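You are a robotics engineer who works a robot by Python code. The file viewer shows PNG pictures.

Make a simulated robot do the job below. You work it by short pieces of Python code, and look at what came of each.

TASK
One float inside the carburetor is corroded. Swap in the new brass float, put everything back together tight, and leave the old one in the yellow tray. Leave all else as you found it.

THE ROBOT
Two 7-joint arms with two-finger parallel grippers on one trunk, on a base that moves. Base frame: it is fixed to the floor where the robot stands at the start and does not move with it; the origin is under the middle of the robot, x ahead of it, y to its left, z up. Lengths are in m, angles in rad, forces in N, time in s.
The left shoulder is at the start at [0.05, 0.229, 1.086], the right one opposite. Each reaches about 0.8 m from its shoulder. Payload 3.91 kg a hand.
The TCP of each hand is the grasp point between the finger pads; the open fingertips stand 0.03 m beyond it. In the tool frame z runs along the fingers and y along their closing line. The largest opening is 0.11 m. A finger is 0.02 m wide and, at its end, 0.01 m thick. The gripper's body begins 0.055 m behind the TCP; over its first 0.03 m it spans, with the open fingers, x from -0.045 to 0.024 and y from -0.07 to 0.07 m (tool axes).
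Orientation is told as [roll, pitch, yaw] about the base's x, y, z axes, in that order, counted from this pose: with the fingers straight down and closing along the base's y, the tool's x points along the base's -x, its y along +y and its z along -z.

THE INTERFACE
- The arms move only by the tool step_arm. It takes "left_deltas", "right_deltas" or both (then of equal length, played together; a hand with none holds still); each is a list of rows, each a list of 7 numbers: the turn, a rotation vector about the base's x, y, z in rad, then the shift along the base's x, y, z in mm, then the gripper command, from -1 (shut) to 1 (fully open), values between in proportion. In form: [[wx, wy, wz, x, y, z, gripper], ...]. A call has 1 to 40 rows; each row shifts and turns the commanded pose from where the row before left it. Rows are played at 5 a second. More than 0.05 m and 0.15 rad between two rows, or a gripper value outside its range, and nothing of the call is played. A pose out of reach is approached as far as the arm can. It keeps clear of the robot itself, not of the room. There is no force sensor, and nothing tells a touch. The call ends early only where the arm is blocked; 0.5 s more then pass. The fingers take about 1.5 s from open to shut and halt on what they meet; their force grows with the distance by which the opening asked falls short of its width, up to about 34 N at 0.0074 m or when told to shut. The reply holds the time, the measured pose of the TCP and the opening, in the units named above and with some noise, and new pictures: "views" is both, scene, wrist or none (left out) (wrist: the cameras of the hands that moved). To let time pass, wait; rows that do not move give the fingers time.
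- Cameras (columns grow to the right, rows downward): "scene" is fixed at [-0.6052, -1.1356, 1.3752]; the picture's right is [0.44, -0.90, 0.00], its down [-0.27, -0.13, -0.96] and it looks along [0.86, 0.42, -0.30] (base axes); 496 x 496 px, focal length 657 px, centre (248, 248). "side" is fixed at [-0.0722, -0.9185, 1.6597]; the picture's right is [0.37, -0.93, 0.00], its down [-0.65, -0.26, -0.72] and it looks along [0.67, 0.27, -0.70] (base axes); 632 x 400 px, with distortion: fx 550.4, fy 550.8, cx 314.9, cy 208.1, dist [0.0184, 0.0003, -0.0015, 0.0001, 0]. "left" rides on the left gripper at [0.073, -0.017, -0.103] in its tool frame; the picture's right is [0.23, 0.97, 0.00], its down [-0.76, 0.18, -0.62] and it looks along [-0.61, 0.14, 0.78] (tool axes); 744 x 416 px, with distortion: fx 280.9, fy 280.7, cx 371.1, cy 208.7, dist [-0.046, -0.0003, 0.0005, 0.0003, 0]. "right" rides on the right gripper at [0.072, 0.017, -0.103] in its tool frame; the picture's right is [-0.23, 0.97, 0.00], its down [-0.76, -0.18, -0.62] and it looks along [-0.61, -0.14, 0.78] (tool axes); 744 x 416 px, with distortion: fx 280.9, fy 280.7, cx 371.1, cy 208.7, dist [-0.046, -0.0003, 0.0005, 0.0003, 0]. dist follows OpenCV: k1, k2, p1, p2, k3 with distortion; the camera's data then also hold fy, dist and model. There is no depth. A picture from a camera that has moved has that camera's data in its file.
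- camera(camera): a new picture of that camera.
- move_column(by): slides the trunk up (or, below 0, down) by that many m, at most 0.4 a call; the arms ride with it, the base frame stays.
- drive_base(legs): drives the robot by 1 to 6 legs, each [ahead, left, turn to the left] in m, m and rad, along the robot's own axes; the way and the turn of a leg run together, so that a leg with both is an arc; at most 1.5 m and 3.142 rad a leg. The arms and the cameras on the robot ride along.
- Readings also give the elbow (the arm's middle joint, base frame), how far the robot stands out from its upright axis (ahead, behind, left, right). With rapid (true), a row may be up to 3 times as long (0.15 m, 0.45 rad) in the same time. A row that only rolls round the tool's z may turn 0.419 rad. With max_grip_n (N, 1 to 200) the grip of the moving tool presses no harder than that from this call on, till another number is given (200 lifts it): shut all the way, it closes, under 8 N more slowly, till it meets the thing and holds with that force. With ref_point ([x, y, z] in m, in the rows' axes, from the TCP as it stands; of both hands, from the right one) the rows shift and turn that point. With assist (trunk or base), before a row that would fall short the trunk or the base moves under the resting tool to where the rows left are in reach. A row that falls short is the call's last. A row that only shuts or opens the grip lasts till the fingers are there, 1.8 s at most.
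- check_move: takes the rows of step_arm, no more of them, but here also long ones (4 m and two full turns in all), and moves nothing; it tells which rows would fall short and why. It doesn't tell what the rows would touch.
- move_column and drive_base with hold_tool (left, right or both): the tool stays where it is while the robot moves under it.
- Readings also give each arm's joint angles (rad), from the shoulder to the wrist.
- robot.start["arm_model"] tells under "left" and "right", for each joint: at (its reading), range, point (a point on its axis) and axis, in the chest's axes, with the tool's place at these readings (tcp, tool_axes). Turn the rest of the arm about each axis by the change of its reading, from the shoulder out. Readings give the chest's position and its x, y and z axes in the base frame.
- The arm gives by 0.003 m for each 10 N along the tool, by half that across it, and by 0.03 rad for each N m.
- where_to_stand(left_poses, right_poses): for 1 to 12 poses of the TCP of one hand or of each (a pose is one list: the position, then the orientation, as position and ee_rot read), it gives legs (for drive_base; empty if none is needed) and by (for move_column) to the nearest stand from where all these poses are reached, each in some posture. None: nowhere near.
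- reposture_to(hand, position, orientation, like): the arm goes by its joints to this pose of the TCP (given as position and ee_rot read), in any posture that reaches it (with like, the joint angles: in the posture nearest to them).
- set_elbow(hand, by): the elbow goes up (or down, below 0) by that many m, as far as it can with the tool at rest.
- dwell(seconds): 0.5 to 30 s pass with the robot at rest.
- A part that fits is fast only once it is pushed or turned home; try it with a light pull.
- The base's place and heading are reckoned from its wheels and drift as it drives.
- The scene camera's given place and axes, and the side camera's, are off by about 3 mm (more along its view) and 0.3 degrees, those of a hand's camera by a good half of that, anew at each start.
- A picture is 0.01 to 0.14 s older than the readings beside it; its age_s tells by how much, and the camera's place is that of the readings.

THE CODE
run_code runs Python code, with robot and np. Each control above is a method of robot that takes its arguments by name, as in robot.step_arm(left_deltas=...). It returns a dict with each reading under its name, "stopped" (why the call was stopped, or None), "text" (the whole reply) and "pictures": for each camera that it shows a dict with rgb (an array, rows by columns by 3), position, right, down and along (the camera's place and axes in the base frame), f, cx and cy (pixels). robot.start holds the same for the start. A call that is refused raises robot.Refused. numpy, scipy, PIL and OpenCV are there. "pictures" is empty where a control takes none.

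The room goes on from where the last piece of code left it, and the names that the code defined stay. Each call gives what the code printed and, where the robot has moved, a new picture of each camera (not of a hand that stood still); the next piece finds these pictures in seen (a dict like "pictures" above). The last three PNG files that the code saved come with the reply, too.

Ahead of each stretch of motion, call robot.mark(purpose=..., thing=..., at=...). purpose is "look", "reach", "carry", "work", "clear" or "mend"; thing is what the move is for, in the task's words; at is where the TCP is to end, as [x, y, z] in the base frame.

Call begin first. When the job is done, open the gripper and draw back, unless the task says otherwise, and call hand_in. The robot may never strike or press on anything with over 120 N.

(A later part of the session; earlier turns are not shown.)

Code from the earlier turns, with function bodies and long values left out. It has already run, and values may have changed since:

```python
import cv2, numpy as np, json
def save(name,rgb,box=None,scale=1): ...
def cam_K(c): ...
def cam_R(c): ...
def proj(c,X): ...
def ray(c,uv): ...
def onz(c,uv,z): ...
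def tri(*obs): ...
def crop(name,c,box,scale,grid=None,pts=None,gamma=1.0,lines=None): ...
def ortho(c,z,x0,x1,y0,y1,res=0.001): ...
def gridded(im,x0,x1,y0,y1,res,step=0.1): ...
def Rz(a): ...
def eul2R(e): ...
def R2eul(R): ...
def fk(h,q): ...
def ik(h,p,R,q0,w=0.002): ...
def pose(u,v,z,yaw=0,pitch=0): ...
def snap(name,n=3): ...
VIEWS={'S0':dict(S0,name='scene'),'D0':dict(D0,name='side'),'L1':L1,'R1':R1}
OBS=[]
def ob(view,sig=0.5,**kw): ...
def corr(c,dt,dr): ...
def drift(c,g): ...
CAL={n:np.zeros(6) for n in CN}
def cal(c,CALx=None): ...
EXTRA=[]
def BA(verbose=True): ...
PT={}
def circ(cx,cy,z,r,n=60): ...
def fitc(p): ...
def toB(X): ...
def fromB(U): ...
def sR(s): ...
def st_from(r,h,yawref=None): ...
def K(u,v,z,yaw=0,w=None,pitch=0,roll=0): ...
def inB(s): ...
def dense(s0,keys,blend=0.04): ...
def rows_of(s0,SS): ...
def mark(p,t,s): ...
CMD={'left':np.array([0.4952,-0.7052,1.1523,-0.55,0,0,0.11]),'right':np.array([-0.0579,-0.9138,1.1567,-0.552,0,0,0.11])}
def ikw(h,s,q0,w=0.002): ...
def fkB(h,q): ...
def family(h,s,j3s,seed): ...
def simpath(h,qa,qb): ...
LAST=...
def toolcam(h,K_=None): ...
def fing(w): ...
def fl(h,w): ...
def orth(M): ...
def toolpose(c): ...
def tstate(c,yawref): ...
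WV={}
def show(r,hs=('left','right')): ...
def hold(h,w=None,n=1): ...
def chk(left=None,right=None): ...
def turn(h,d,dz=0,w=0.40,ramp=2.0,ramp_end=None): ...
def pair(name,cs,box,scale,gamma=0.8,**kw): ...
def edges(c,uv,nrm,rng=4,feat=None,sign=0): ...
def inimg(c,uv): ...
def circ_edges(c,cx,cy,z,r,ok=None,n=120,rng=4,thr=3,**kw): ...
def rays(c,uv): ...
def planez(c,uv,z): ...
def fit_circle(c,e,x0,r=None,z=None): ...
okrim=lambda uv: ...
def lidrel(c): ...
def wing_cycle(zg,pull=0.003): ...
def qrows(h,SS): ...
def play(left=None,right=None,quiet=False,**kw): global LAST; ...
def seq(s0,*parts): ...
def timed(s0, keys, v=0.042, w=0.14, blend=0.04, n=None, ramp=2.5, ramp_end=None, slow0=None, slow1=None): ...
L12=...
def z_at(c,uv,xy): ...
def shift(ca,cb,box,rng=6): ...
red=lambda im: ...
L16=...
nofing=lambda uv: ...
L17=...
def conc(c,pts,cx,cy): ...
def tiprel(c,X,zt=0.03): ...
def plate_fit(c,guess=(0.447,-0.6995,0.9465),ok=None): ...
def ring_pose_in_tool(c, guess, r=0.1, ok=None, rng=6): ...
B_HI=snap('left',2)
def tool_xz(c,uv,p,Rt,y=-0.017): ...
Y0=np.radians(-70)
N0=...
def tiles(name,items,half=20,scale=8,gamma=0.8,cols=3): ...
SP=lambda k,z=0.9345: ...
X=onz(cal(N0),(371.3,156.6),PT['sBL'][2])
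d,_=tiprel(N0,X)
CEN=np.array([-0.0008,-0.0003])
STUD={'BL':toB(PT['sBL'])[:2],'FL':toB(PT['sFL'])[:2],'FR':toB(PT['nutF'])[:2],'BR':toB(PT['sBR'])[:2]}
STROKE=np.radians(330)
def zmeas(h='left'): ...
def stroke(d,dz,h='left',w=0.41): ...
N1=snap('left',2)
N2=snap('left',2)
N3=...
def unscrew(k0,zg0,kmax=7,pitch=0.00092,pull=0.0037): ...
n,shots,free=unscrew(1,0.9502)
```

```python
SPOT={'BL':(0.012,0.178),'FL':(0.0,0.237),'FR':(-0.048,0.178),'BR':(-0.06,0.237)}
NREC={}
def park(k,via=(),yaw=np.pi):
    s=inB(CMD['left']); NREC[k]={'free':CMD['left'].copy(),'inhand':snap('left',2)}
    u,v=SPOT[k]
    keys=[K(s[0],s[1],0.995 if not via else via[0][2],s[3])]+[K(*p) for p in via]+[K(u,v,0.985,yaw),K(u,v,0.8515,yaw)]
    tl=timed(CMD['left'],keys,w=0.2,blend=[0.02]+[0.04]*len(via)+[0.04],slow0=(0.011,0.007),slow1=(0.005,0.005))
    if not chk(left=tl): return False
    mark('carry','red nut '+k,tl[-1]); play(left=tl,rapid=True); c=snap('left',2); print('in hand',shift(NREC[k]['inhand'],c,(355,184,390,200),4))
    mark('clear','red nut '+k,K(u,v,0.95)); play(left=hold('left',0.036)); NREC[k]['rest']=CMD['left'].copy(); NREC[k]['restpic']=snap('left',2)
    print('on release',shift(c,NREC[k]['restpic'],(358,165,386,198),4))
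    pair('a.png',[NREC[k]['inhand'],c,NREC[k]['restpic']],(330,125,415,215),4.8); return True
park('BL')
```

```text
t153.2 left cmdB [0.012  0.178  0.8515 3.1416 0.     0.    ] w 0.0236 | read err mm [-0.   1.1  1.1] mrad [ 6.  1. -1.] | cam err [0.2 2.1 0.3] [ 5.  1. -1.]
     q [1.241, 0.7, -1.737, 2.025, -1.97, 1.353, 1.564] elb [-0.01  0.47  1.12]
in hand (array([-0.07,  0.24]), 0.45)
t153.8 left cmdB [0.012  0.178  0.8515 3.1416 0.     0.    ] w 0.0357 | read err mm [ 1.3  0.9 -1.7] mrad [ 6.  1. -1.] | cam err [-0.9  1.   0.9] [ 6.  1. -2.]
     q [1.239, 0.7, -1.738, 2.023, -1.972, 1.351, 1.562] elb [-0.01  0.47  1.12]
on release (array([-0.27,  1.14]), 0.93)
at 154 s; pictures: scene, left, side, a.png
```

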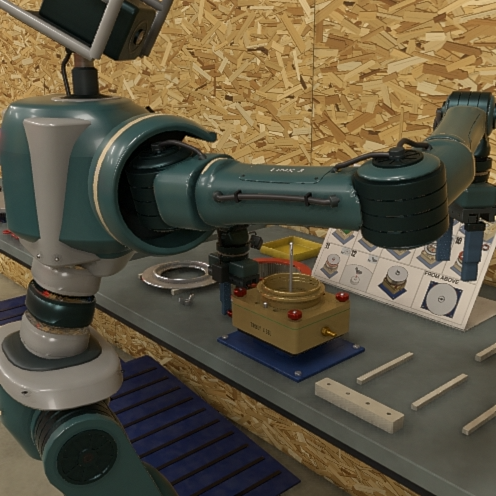

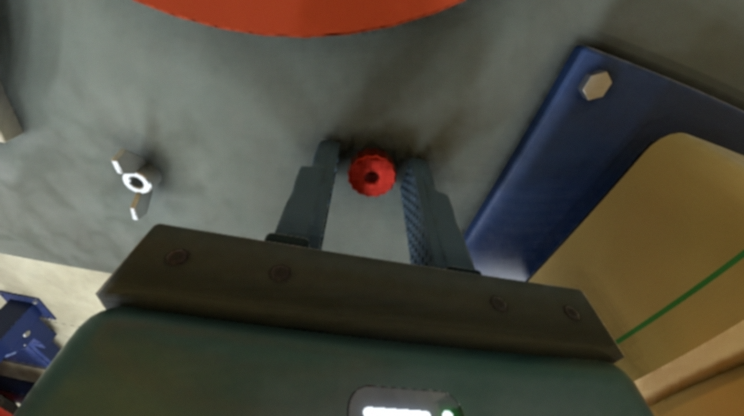

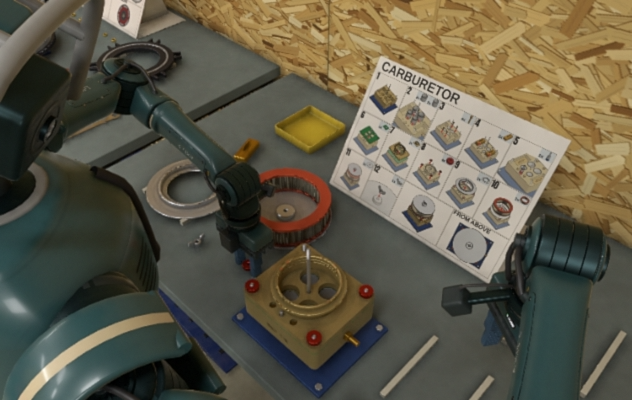

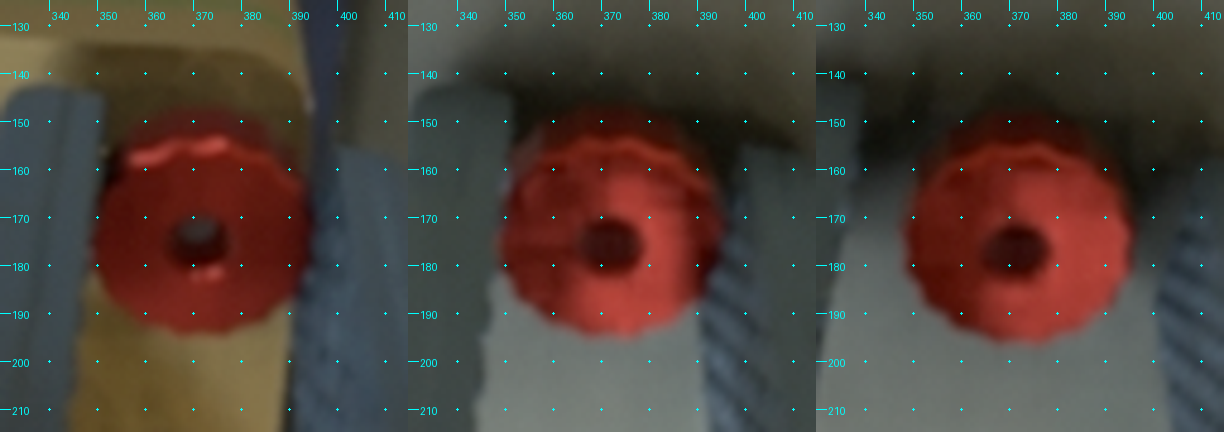

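```python
YS={'BL':-70,'FL':-98,'FR':-93,'BR':-69}
def nutcenter(c,guess=(371.5,175)):
    # centre of the nut's top face from its far and side outline (red against anything else)
    tc=toolcam('left'); tc['rgb']=c['rgb']; redf=lambda im:(im[...,0]-1.6*im[...,1])/(im.sum(-1)+30)*300
    im=c['rgb'].astype(float); m=(im[...,0]>2.0*im[...,1])&(im[...,0]>35); m[:135]=0; m[205:]=0; m[:,:335]=0; m[:,410:]=0
    n,lab,st,cen=cv2.connectedComponentsWithStats(m.astype(np.uint8)); i=1+st[1:,4].argmax(); mm=(lab==i).astype(np.uint8)
    cs,_=cv2.findContours(mm,cv2.RETR_EXTERNAL,cv2.CHAIN_APPROX_NONE); M=cv2.moments(cs[0]); return np.array([M['m10']/M['m00'],M['m01']/M['m00']]),M['m00']
for c in (N1,N2,N3,NREC['BL']['inhand'],NREC['BL']['restpic']): print(nutcenter(c))
def px2tool(uv,zt=0.02):
    o,v=ray(toolcam('left'),uv); return o+v*(zt-o[2])/v[2]
print(px2tool((371.3,177.7),0.9502-0.9332))
def goto_nut(k,via=()):
    s=inB(CMD['left']); u,v=STUD[k]+[0,-0.0006]; y=np.radians(YS[k])
    keys=[K(s[0],s[1],0.92,s[3],0.036)]+[K(*p) for p in via]+[K(u,v,1.0,y+0.25),K(u,v,0.975,y),K(u,v,0.9502,y)]
    tl=timed(CMD['left'],keys,w=0.3,blend=[0.025]+[0.04]*len(via)+[0.02,0.005],slow0=(0.008,0.012),slow1=(0.012,0.008))
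    print(len(tl))
    if not chk(left=tl): return
    mark('reach','red nut '+k,tl[-1]); play(left=tl,rapid=True); c=snap('left',2); print(nutcenter(c)); pair('a.png',[N1,c],(330,125,415,215),6); return c
c=goto_nut('FL',via=[(0.0,0.165,1.0,np.radians(110))])
```

```text
(array([371.8785, 171.1887]), 1714.0)
(array([371.9339, 171.3199]), 1648.5)
(array([371.9508, 171.0211]), 1643.0)
(array([371.679 , 171.1366]), 1622.0)
(array([371.9931, 173.4895]), 1590.0)
[-0.     0.     0.017]
23
t158.9 left cmdB [-0.0628  0.0712  0.9502 -1.7104  0.      0.    ] w 0.0357 | read err mm [ 0.7 -0.3 -0.7] mrad [ 2. -4. -2.] | cam err [-0.8  0.   0.4] [-2. -4. -1.]
     q [1.48, 0.312, -1.712, 2.101, -1.73, 1.473, -2.88] elb [0.04 0.35 1.17]
(array([372.5044, 170.6339]), 1698.5)
at 159 s; pictures: scene, left, side, a.png
```

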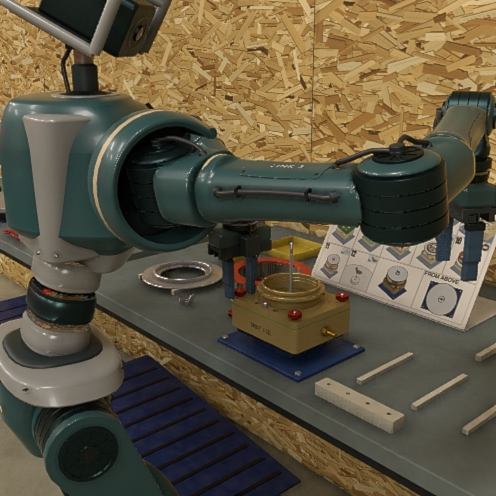

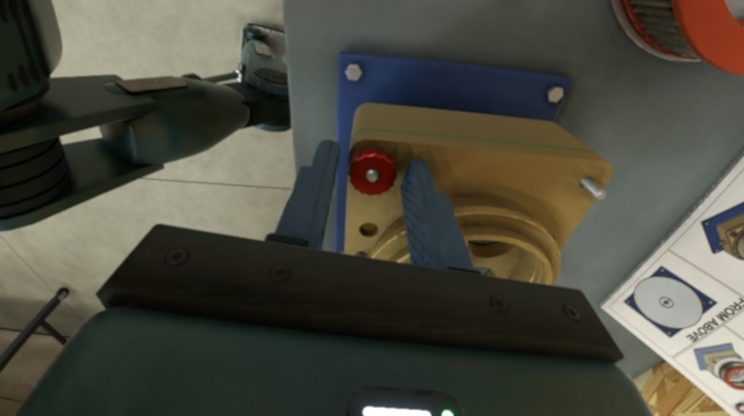

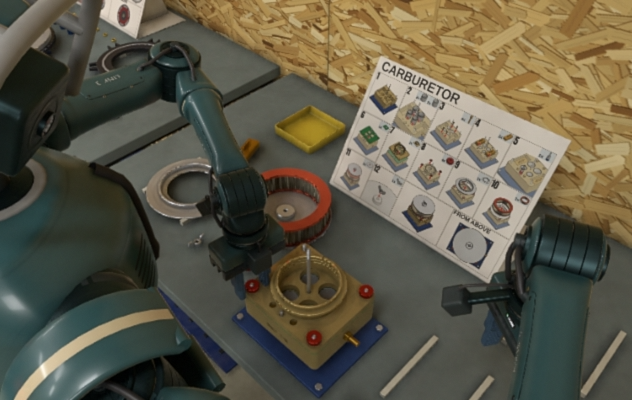

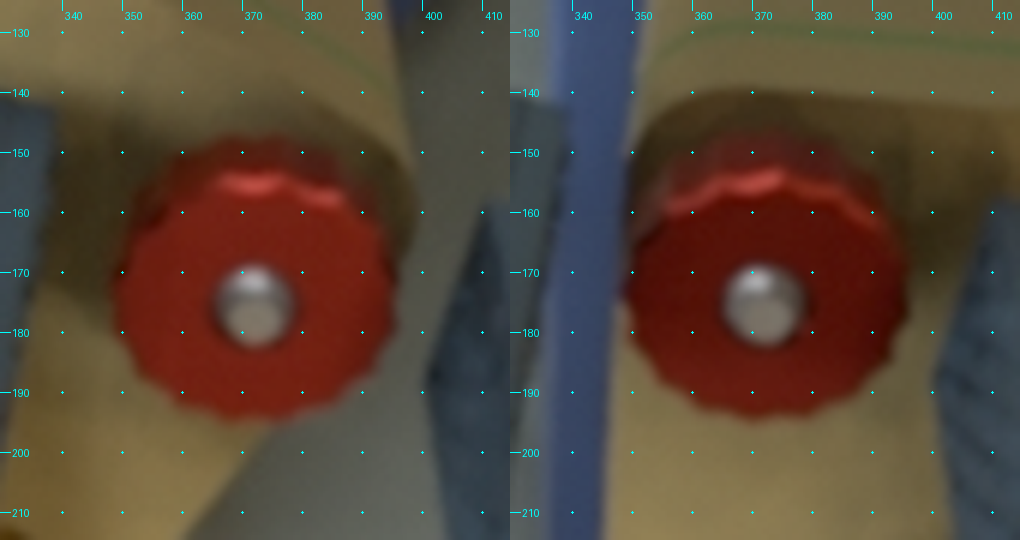

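```python
def unscrew(name,zg0=0.9502,kmax=6,pitch=0.00092):
    shots=[]; mark('work','red nut '+name+' (unscrew)',CMD['left'])
    for k in range(kmax):
        if k:
            play(left=hold('left',0.033),quiet=True)
            play(left=turn('left',-STROKE,zg0+pitch*k-CMD['left'][2],w=0.41,ramp=1.5),quiet=True)
        play(left=hold('left',0.0),quiet=True); w=LAST['left_width']
        if not 0.021<w<0.027: print('odd width',w); return k,shots,False
        if k==0 and not chk(left=turn('left',STROKE,0.001)): return k,shots,False
        d=stroke(STROKE,0.0012 if k<2 else 0.004); shots.append(WV['left'])
        if k>=2 and d>0.0024 and zmeas()-CMD['left'][2]>-0.0016: return k+1,shots,True
    return kmax,shots,False
n,shots,free=unscrew('FL'); print(n,free)
pair('a.png',shots[-5:],(342,140,402,205),4.2)
```

```text
t163.0 left cmdB [-0.0628  0.0712  0.9514  4.0492  0.      0.    ] w 0.0236 | read err mm [1.2 0.4 0.8] mrad [-1.  5. -1.] | cam err [0.1 0.5 0.6] [0. 5. 0.]
     q [1.183, 0.319, -1.429, 2.11, -1.881, 1.765, 2.812] elb [0.02 0.36 1.09]
   rise mm 1.1 end err 0.7
t171.4 left cmdB [-0.0628  0.0712  0.9523  4.0492  0.      0.    ] w 0.0234 | read err mm [-0.9  1.5  0.4] mrad [3. 2. 1.] | cam err [ 0.5 -0.1 -0.4] [ 5.  1. -1.]
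     q [1.201, 0.318, -1.431, 2.112, -1.866, 1.763, 2.82] elb [0.02 0.36 1.09]
   rise mm 0.6 end err 0.1
t179.6 left cmdB [-0.0628  0.0712  0.956   4.0492  0.      0.    ] w 0.0236 | read err mm [ 0.6  1.4 -3. ] mrad [ 2.  2. -4.] | cam err [-0.1 -0.2 -2.7] [ 5. -1. -3.]
     q [1.22, 0.316, -1.442, 2.11, -1.848, 1.754, 2.829] elb [0.02 0.36 1.09]
   rise mm 0.3 end err -2.9
t188.0 left cmdB [-0.0628  0.0712  0.957   4.0492  0.      0.    ] w 0.0236 | read err mm [-0.1  0.2  0.4] mrad [ 1. -0.  1.] | cam err [-0.9  0.8  0.3] [ 2. -2.  1.]
     q [1.239, 0.318, -1.442, 2.121, -1.833, 1.751, 2.836] elb [0.02 0.35 1.1 ]
   rise mm 4.0 end err 0.4
4 True
at 188 s; pictures: scene, left, side, a.png
```

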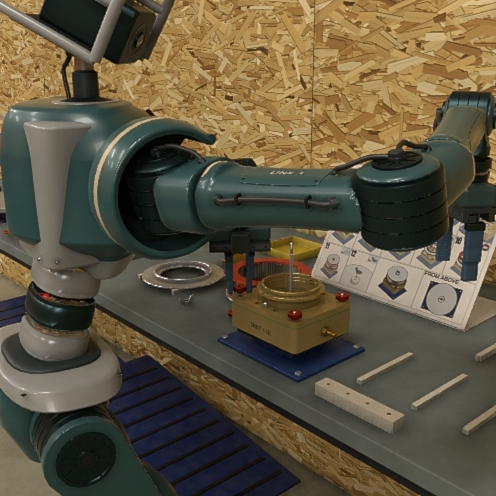

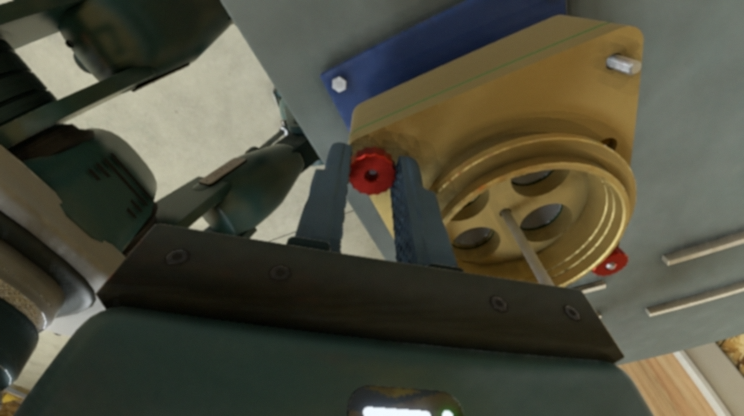

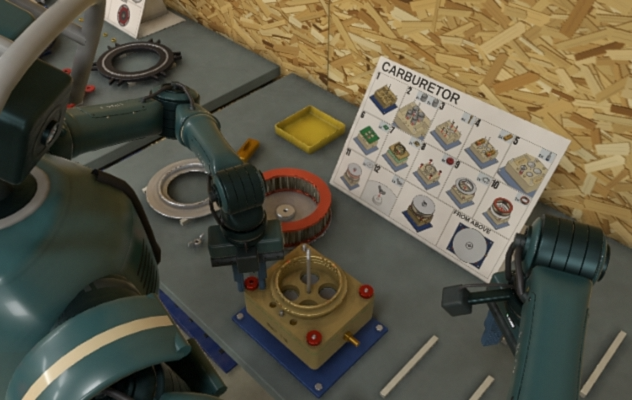

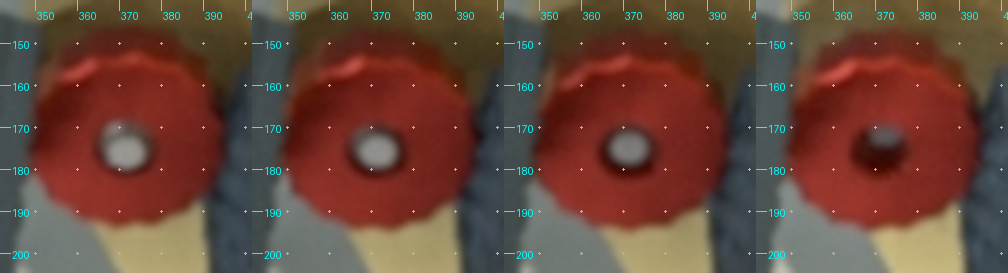

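```python
if park('FL'):
    import shutil; shutil.copy('a.png','b.png')
    c=goto_nut('FR',via=[(-0.03,0.17,1.015,np.radians(120)),(-0.075,0.02,1.02,np.radians(10))])
```

```text
t191.3 left cmdB [0.     0.237  0.8515 3.1416 0.     0.    ] w 0.0236 | read err mm [0.  1.3 0.4] mrad [ 6. -0.  4.] | cam err [-0.4  1.2  0.8] [ 7. -2.  1.]
     q [1.051, 0.918, -1.552, 2.147, -2.054, 1.415, 1.44] elb [-0.06  0.53  1.1 ]
in hand (array([0.11, 0.21]), 0.77)
t191.9 left cmdB [0.     0.237  0.8515 3.1416 0.     0.    ] w 0.0365 | read err mm [-0.2  1.5  0.3] mrad [ 6. -0.  2.] | cam err [-0.5  1.2  0.7] [ 7. -2.  1.]
     q [1.051, 0.918, -1.552, 2.147, -2.054, 1.415, 1.44] elb [-0.06  0.53  1.1 ]
on release (array([ 0.27, -0.14]), 0.88)
23
t196.9 left cmdB [-0.0633 -0.0728  0.9502 -1.6232  0.      0.    ] w 0.0365 | read err mm [ 0.2  0.5 -1. ] mrad [ 1. -1. -3.] | cam err [0.7 1.2 0.8] [ 4. -1. -1.]
     q [1.426, -0.129, -1.628, 1.593, -1.714, 1.536, -2.864] elb [0.02 0.22 1.15]
(array([372.2295, 171.5807]), 1673.5)
at 197 s; pictures: scene, left, side, b.png, a.png
```

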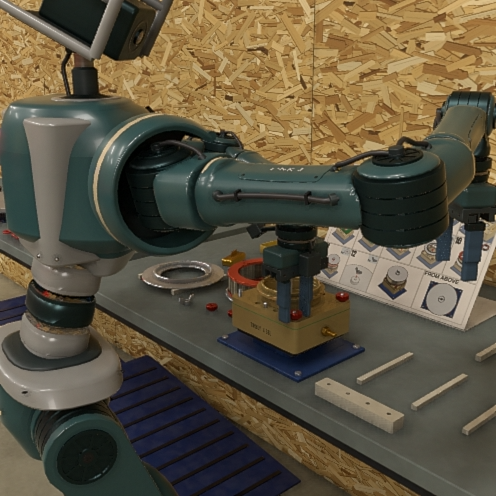

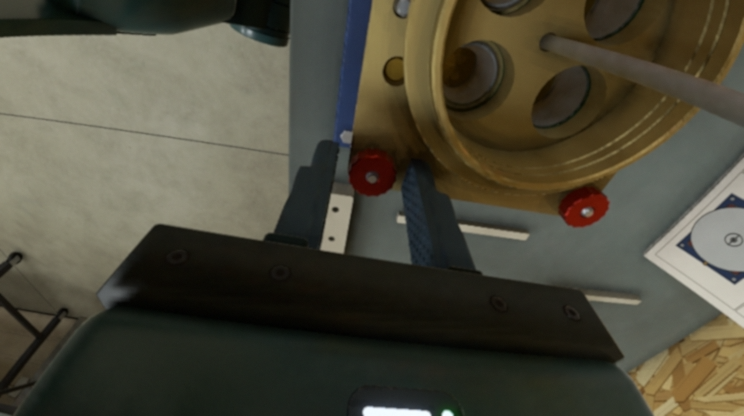

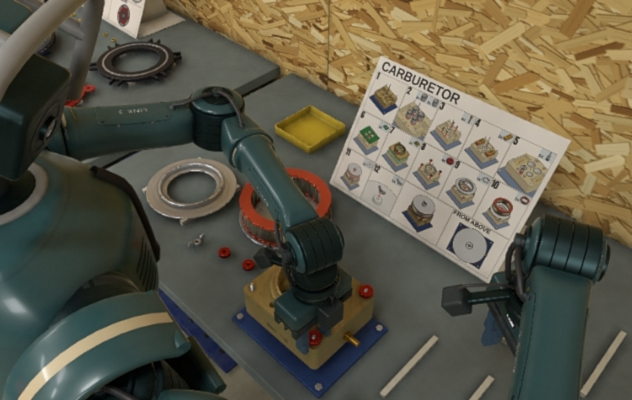

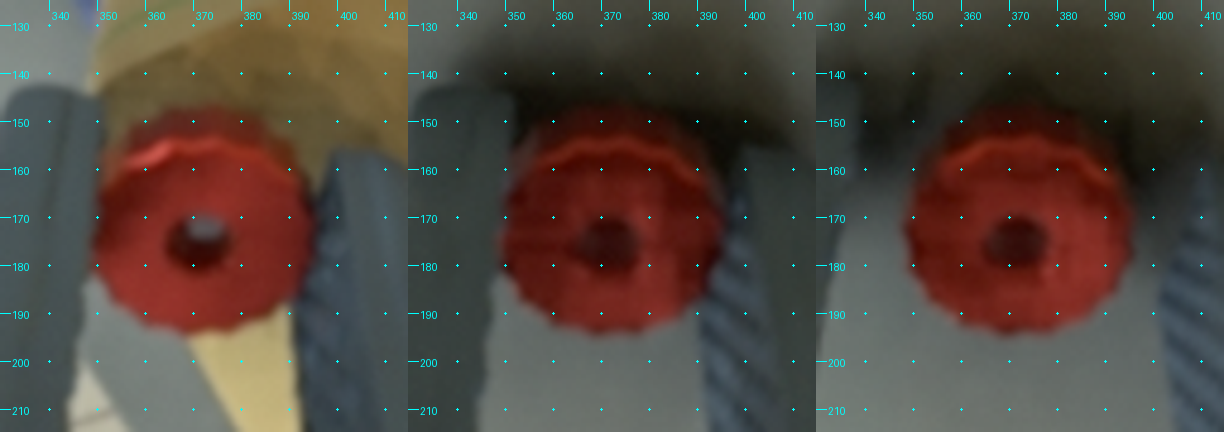

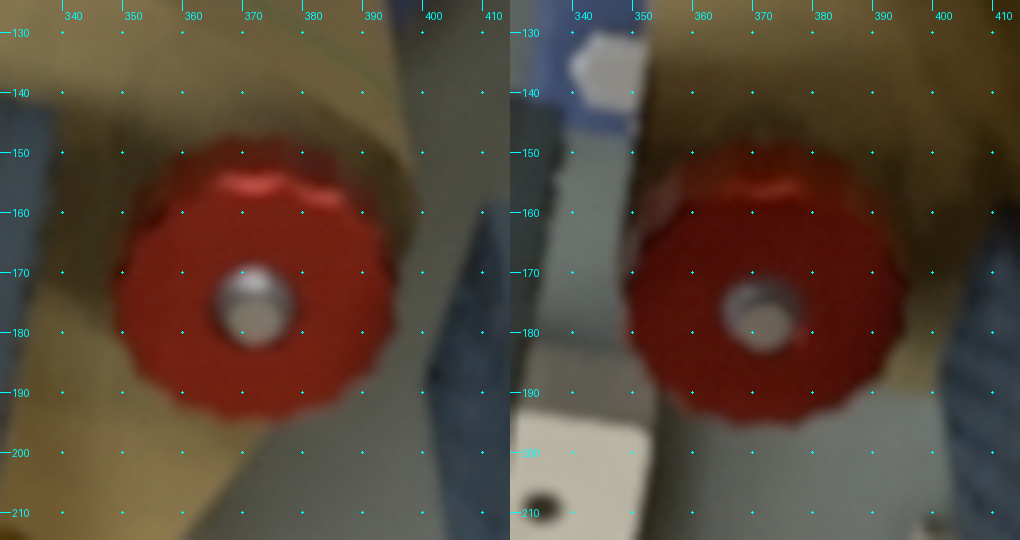

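```python
FR_VIEW=c
n,shots,free=unscrew('FR'); print(n,free)
pair('a.png',shots[-5:],(342,140,402,205),4.2)
```

```text
t201.3 left cmdB [-0.0633 -0.0728  0.9514  4.1364  0.      0.    ] w 0.0234 | read err mm [0.3 0.8 0.1] mrad [ 8. -0. -1.] | cam err [0.2 0.  0.4] [ 7.  1. -1.]
     q [1.218, -0.138, -1.44, 1.593, -1.922, 1.751, 2.847] elb [0.   0.22 1.09]
   rise mm 1.8 end err 0.2
t210.0 left cmdB [-0.0633 -0.0728  0.9523  4.1364  0.      0.    ] w 0.0232 | read err mm [ 1.7 -0.5 -0.5] mrad [ 1. -2.  1.] | cam err [-0.6  0.8 -0.7] [ 3. -3. -1.]
     q [1.246, -0.136, -1.459, 1.593, -1.894, 1.73, 2.854] elb [0.   0.22 1.1 ]
   rise mm 1.6 end err -0.6
t219.2 left cmdB [-0.0633 -0.0728  0.956   4.1364  0.      0.    ] w 0.0232 | read err mm [-0.2  0.4 -3.5] mrad [ 4.  3. -2.] | cam err [ 1.3  0.7 -3.2] [ 6.  0. -1.]
     q [1.253, -0.133, -1.466, 1.595, -1.885, 1.719, 2.855] elb [0.01 0.22 1.1 ]
   rise mm 0.8 end err -3.4
t227.7 left cmdB [-0.0633 -0.0728  0.957   4.1364  0.      0.    ] w 0.0235 | read err mm [ 1.5  0.1 -0.2] mrad [ 6. -0. -1.] | cam err [-0.7 -0.8  0.4] [ 7. -1. -1.]
     q [1.278, -0.133, -1.477, 1.595, -1.861, 1.707, 2.866] elb [0.   0.22 1.11]
   rise mm 4.0 end err 0.1
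4 True
at 228 s; pictures: scene, left, side, a.png
```

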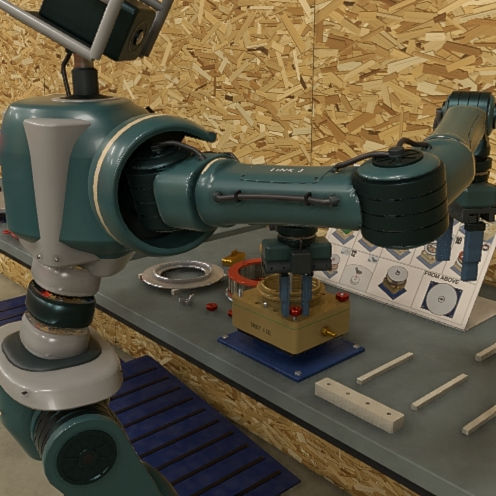

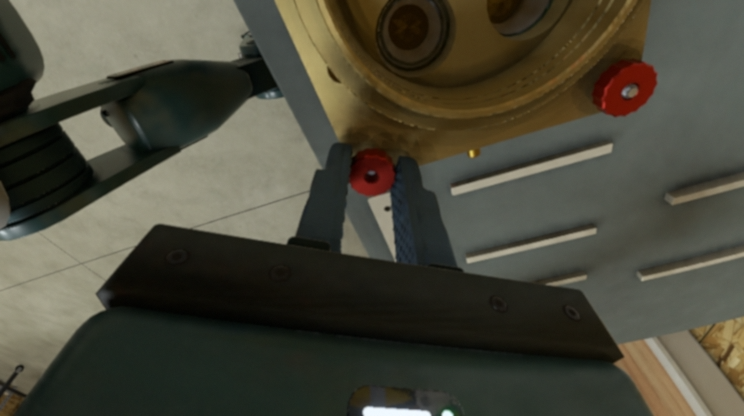

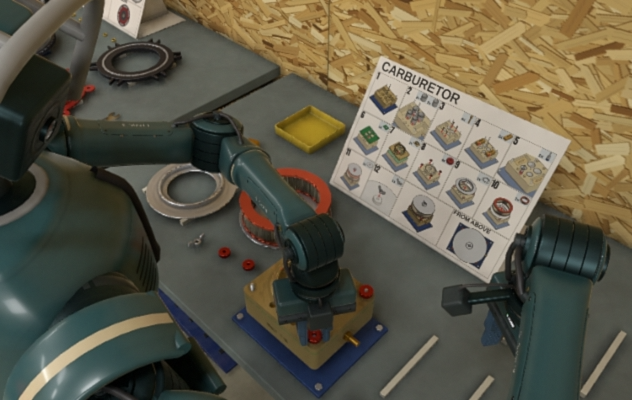

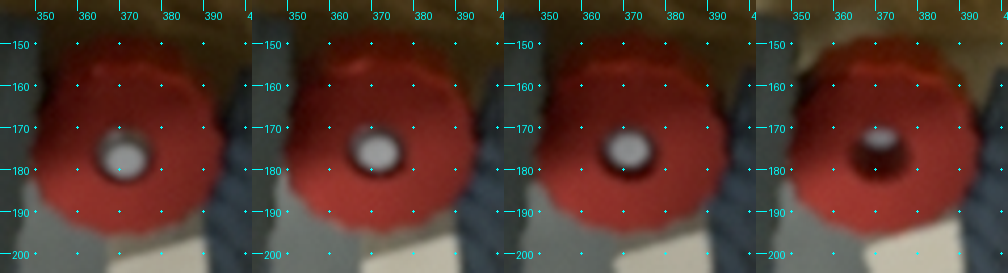

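```python
if park('FR',via=[(-0.072,-0.02,1.015,np.radians(225))]):
    shutil.copy('a.png','b.png')
    c=goto_nut('BR',via=[(-0.02,0.17,1.015,np.radians(130)),(0.078,0.06,1.025,np.radians(30))])
```

```text
t231.3 left cmdB [-0.048   0.178   0.8515  3.1416  0.      0.    ] w 0.0235 | read err mm [-0.3  0.  -0.1] mrad [-3.  2. -1.] | cam err [-0.6  0.   1.4] [-1.  0.  0.]
     q [1.11, 0.712, -1.677, 2.206, -2.096, 1.461, 1.71] elb [-0.02  0.48  1.08]
in hand (array([-0.09, -0.73]), 0.69)
t231.9 left cmdB [-0.048   0.178   0.8515  3.1416  0.      0.    ] w 0.0362 | read err mm [-0.  -0.1 -0.1] mrad [-3.  2. -1.] | cam err [-0.5 -0.2  1.4] [-1.  1.  1.]
     q [1.11, 0.712, -1.677, 2.206, -2.094, 1.459, 1.71] elb [-0.02  0.48  1.08]
on release (array([0.38, 0.12]), 0.79)
22
t236.6 left cmdB [ 0.0612 -0.0731  0.9502 -1.2043  0.      0.    ] w 0.0362 | read err mm [-0.9 -0.  -0.7] mrad [ 1. -3.  3.] | cam err [ 0.1 -0.  -1. ] [ 2. -4.  3.]
     q [1.456, -0.108, -1.593, 1.211, -1.676, 1.524, -2.85] elb [0.02 0.22 1.16]
(array([371.6438, 170.7807]), 1693.0)
at 237 s; pictures: scene, left, side, b.png, a.png
```

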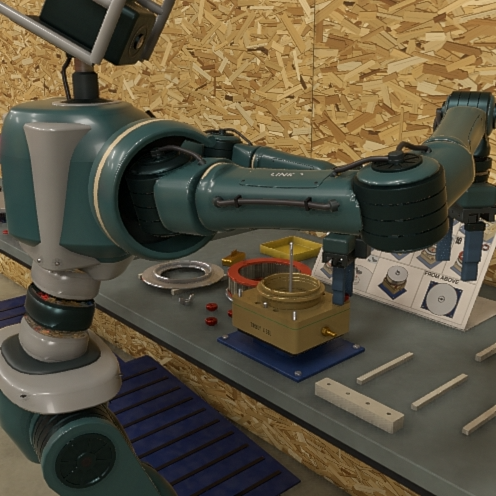

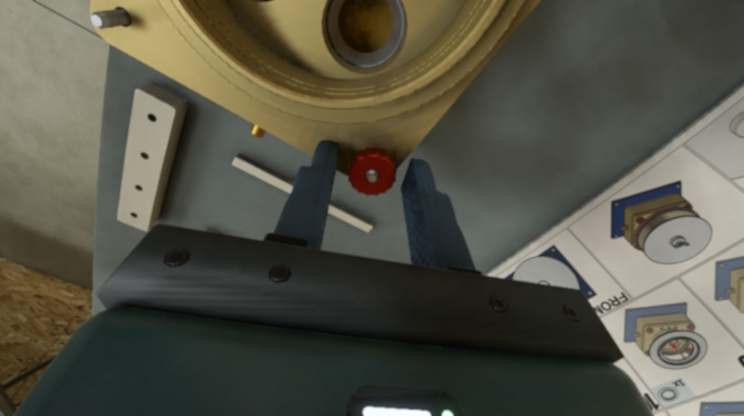

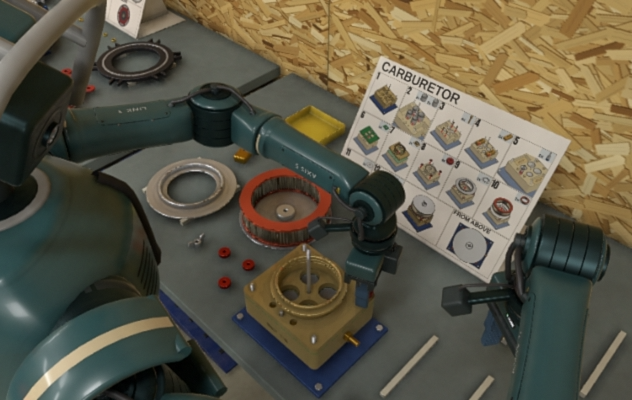

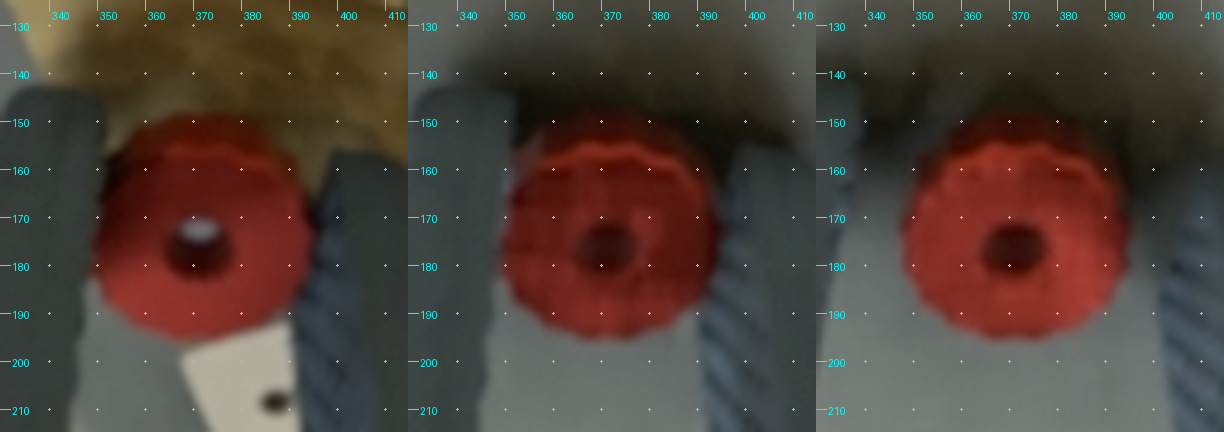

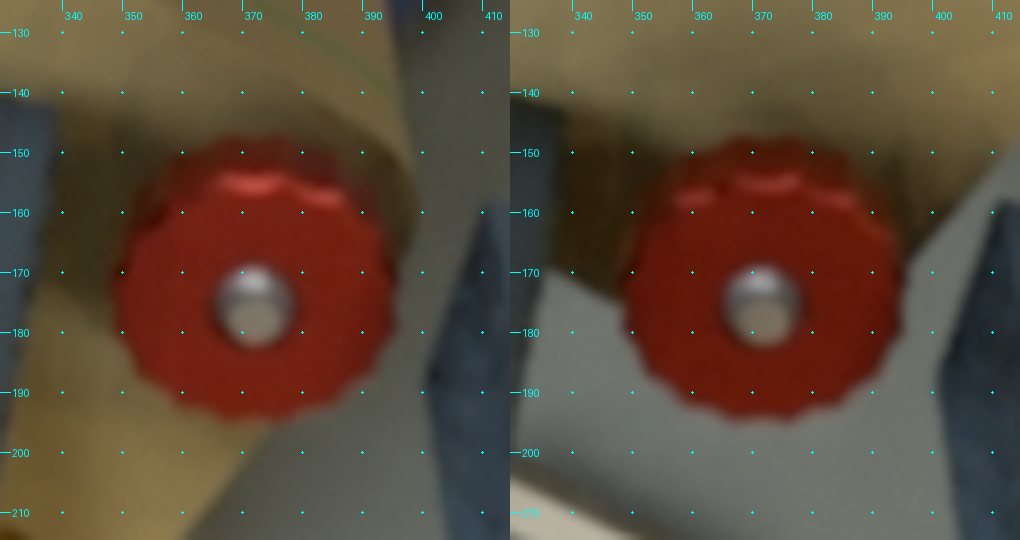

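```python
BR_VIEW=c
n,shots,free=unscrew('BR'); print(n,free)
pair('a.png',shots[-5:],(342,140,402,205),4.2)
```

```text
t241.5 left cmdB [ 0.0612 -0.0731  0.9514  4.5553  0.      0.    ] w 0.0236 | read err mm [0.1 0.  0.5] mrad [ 2.  4. -1.] | cam err [-1.   0.1  0.5] [2. 4. 0.]
     q [1.25, -0.129, -1.304, 1.22, -1.981, 1.731, 2.855] elb [0.   0.22 1.1 ]
   rise mm 2.5 end err 0.5
t250.5 left cmdB [ 0.0612 -0.0731  0.9523  4.5553  0.      0.    ] w 0.0238 | read err mm [ 0.4  0.5 -1.4] mrad [6. 4. 0.] | cam err [-0.3  0.3  0.5] [ 6.  2. -1.]
     q [1.265, -0.126, -1.321, 1.22, -1.957, 1.721, 2.864] elb [0.   0.22 1.1 ]
   rise mm -0.2 end err -0.7
t258.8 left cmdB [ 0.0612 -0.0731  0.956   4.5553  0.      0.    ] w 0.0236 | read err mm [ 0.2  0.1 -3.1] mrad [ 6.  4. -1.] | cam err [ 0.2  0.8 -3. ] [ 9.  3. -1.]
     q [1.253, -0.127, -1.314, 1.22, -1.972, 1.724, 2.862] elb [0.01 0.22 1.1 ]
   rise mm 2.2 end err -3.1
t267.1 left cmdB [ 0.0612 -0.0731  0.957   4.5553  0.      0.    ] w 0.0235 | read err mm [ 1.3  0.3 -0.4] mrad [1. 2. 1.] | cam err [-1.1 -1.6  0.9] [5. 0. 1.]
     q [1.279, -0.126, -1.33, 1.222, -1.943, 1.719, 2.868] elb [0.   0.22 1.11]
   rise mm 4.9 end err 0.1
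4 True
at 267 s; pictures: scene, left, side, a.png
```

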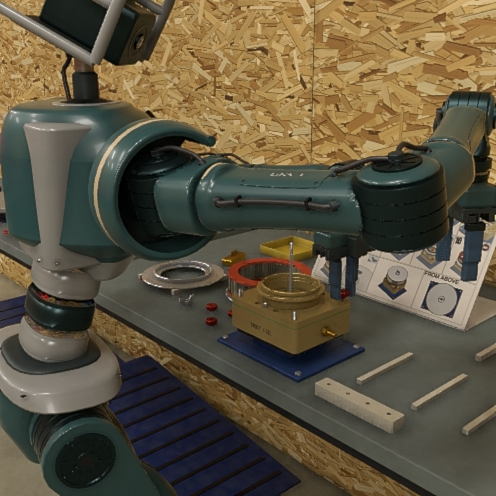

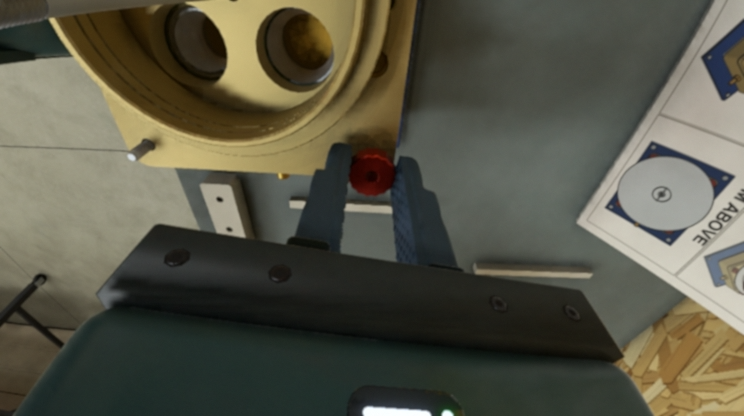

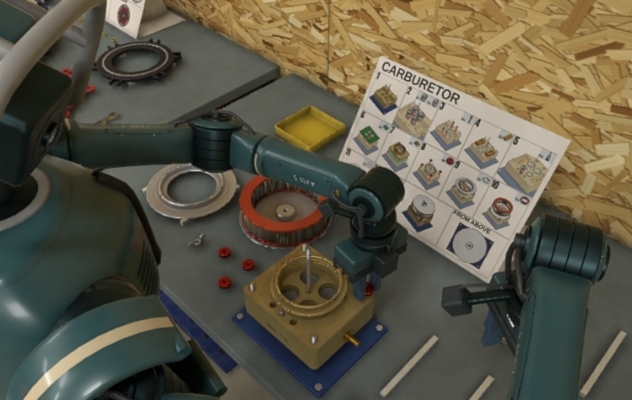

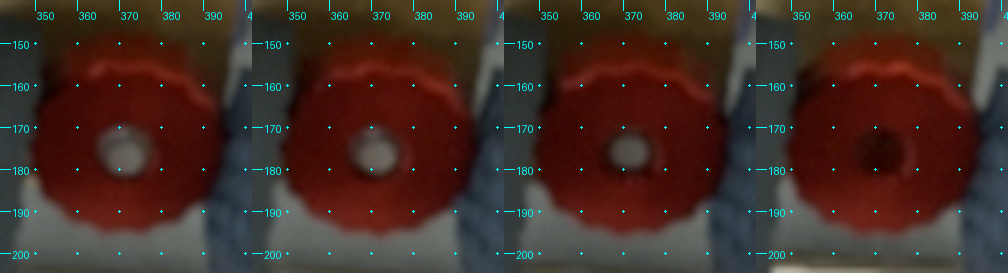

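```python
park('BR',via=[(0.074,0.0,1.02,np.radians(245)),(0.03,0.13,1.015,np.radians(210))])
S16=snap('scene',6); D16=snap('side',6)
crop('b.png',S16,(222,235,360,345),8.5,10)
crop('c.png',D16,(235,235,385,375),8,10)
```

```text
t271.1 left cmdB [-0.06    0.237   0.8515  3.1416  0.      0.    ] w 0.0235 | read err mm [-0.6  0.4  0. ] mrad [1. 2. 4.] | cam err [ 0.4 -0.2  0. ] [ 4. -2.  4.]
     q [1.026, 0.944, -1.614, 2.346, -2.142, 1.454, 1.614] elb [-0.06  0.53  1.09]
in hand (array([-0.49,  0.65]), 0.76)
t271.6 left cmdB [-0.06    0.237   0.8515  3.1416  0.      0.    ] w 0.0355 | read err mm [-0.7  0.4 -0.1] mrad [1. 2. 2.] | cam err [ 0.4 -0.2 -0. ] [ 4. -1.  4.]
     q [1.026, 0.944, -1.614, 2.346, -2.142, 1.454, 1.614] elb [-0.06  0.53  1.09]
on release (array([ 0.21, -0.06]), 0.85)
at 272 s; pictures: scene, left, side, a.png, b.png, c.png
```

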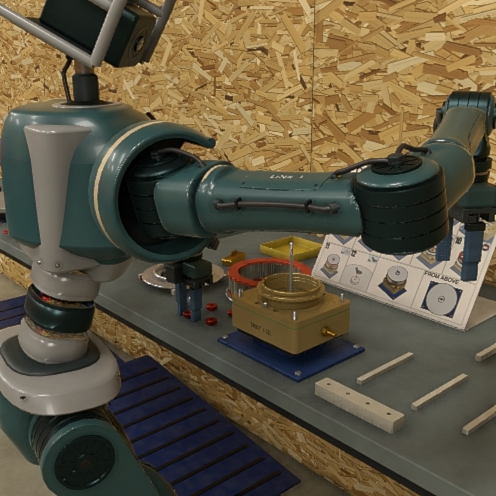

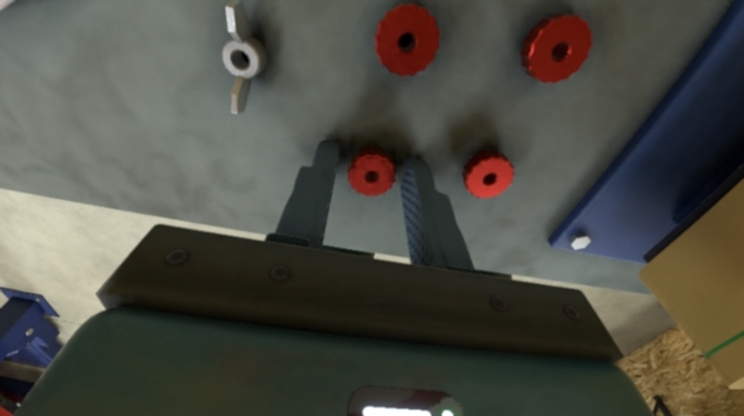

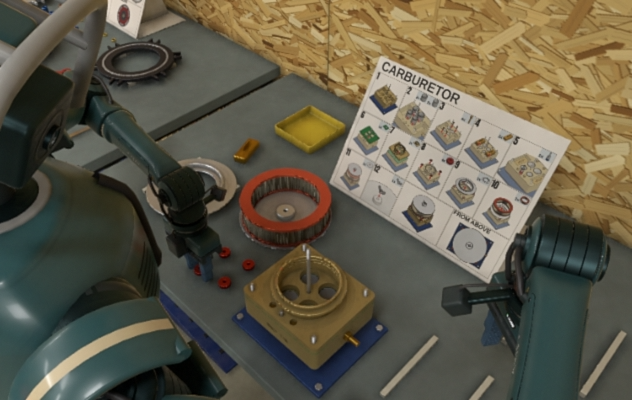

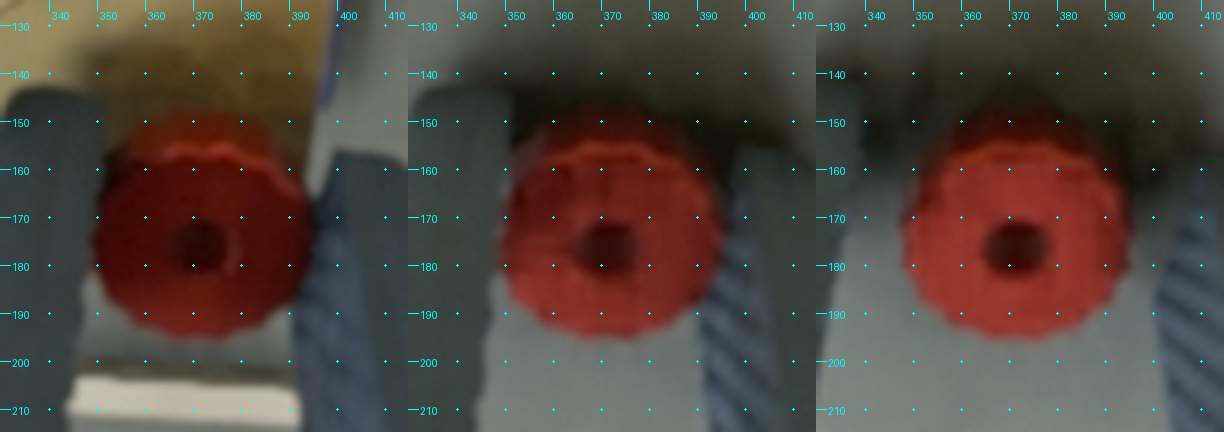

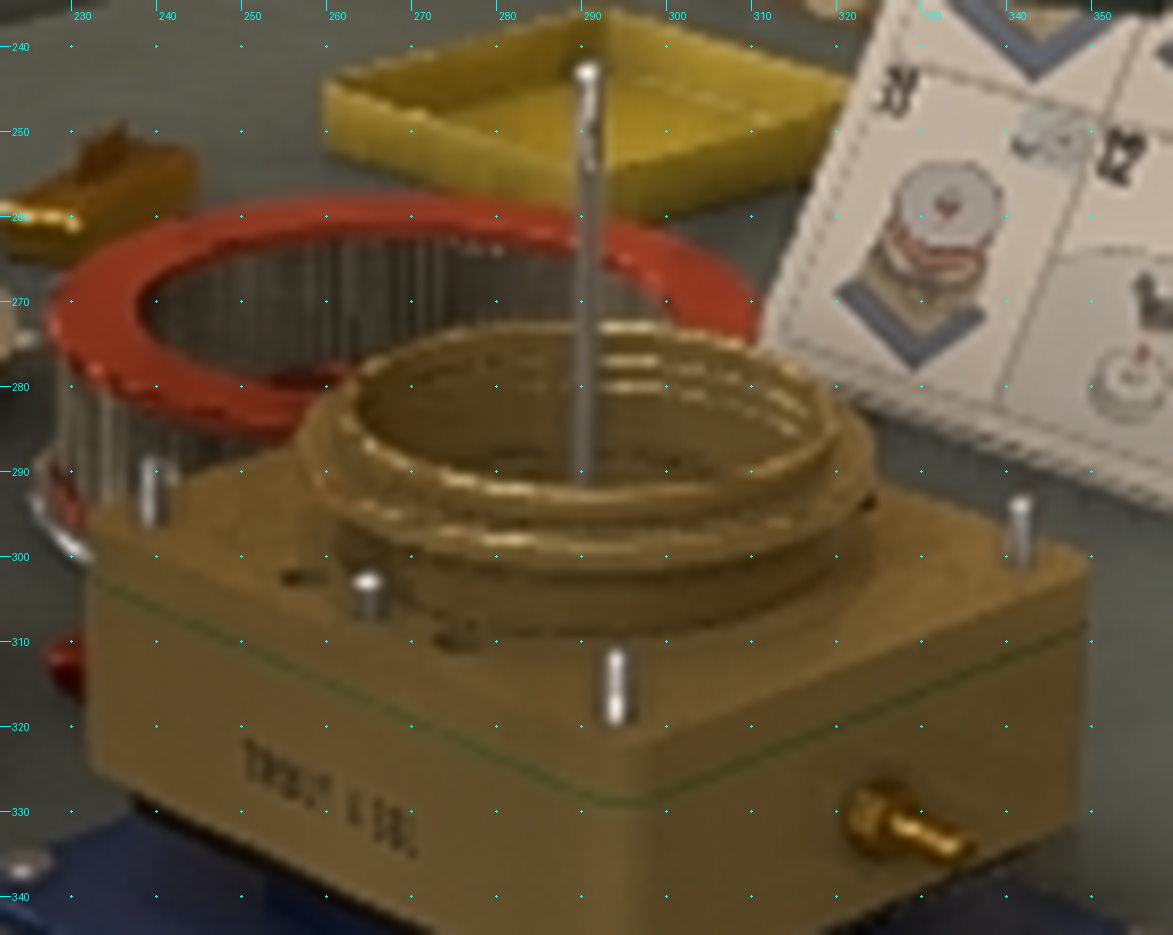

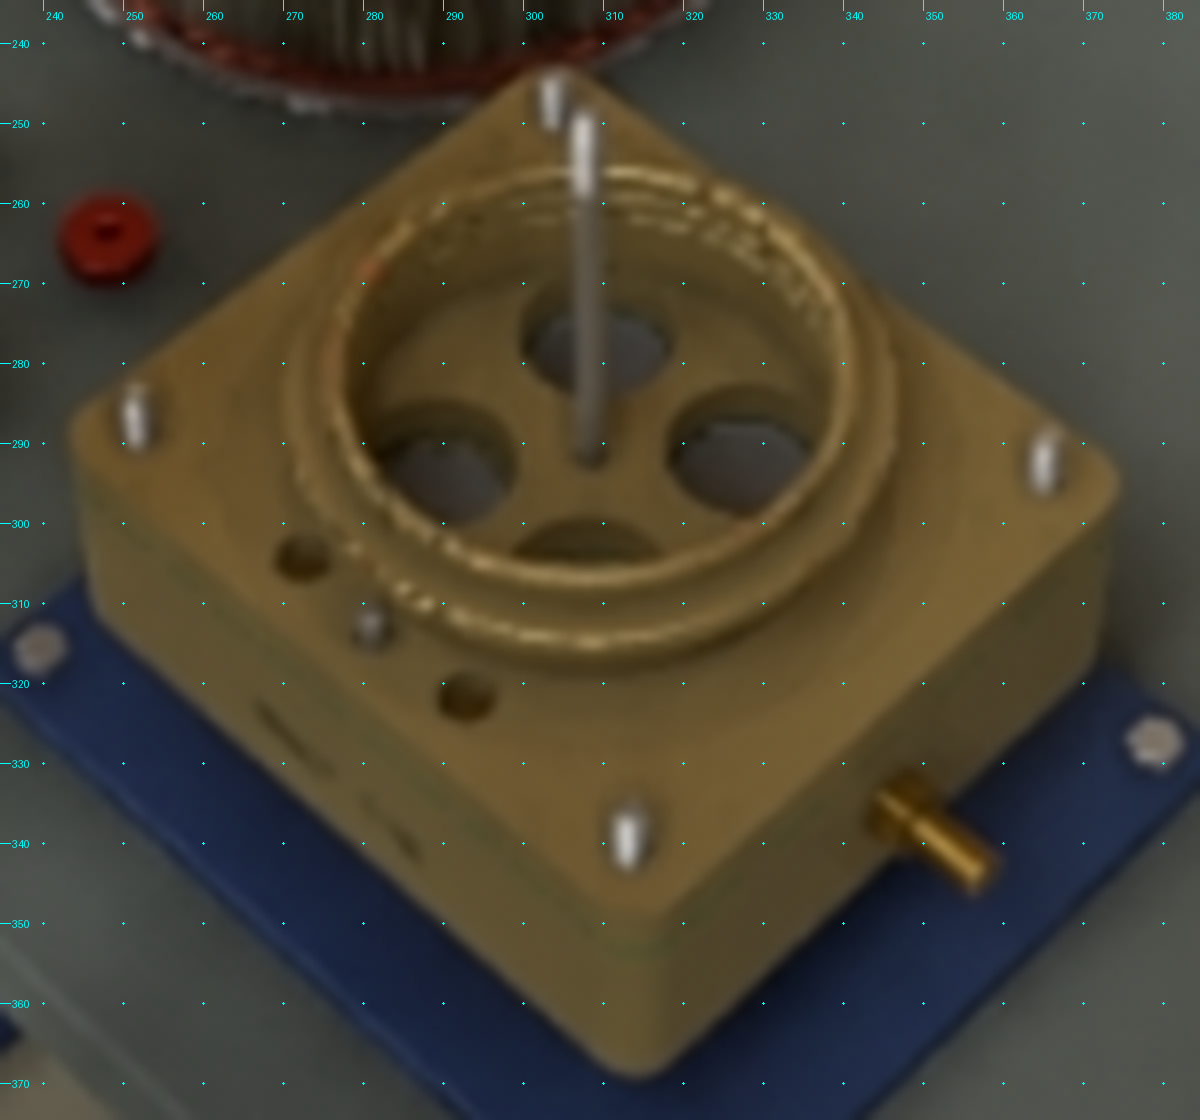

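```python
PH=np.radians(-28); YR=-np.pi/2
def HK(dz=0,du=0,dv=0,w=None,dy=0): return K(CEN[0]+du,CEN[1]-0.0084+dv,0.9605+dz,YR+dy,w,PH)
trr=timed(CMD['right'],[K(0,-0.10,1.06,YR,0.066,PH*0.9),HK(0.04)],blend=0.04,v=0.035)
s=inB(CMD['left'])
tl=timed(CMD['left'],[K(s[0],s[1],0.93,np.pi,0.036),K(0.0,0.235,1.03,np.pi,0.02)],v=0.03,slow0=(0.008,0.012),n=len(trr))
print(len(trr),len(tl))
test=np.r_[trr,[HK(0,w=0.066)],[HK(0.14,w=0.066)],[HK(0.14,0.06,-0.236,w=0.066)],[HK(-0.076,0.06,-0.236,w=0.066)]]
if chk(left=tl,right=test):
    mark('reach','carburetor top cover',HK()); play(left=tl,right=trr)
    H0=snap('right',3); LO=snap('left',3)
    crop('a.png',H0,(200,20,560,290),3.4,20); crop('b.png',LO,(480,40,744,290),4,20)
```

```text
13 13
t274.8 left cmdB [0.     0.235  1.03   3.1416 0.     0.    ] w 0.0206 | read err mm [ 0.   0.9 -0.7] mrad [1. 2. 2.] | cam err [-0.9 -1.1  0.4] [3. 0. 4.]
     q [1.372, 0.935, -1.281, 2.292, -1.574, 1.742, 1.51] elb [-0.04  0.53  1.17]
t274.8 right cmdB [-0.0008 -0.0087  1.0005 -1.5708 -0.4887  0.    ] w 0.0664 | read err mm [ 0.5  1.9 -1.7] mrad [3. 4. 2.] | cam err [ 1.   0.7 -1.1] [-0.  1.  0.]
     q [1.548, 0.749, -1.66, 2.046, -1.4, 1.049, -0.515] elb [-0.14 -0.36  1.19]
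at 275 s; pictures: scene, right, left, side, a.png, b.png
```

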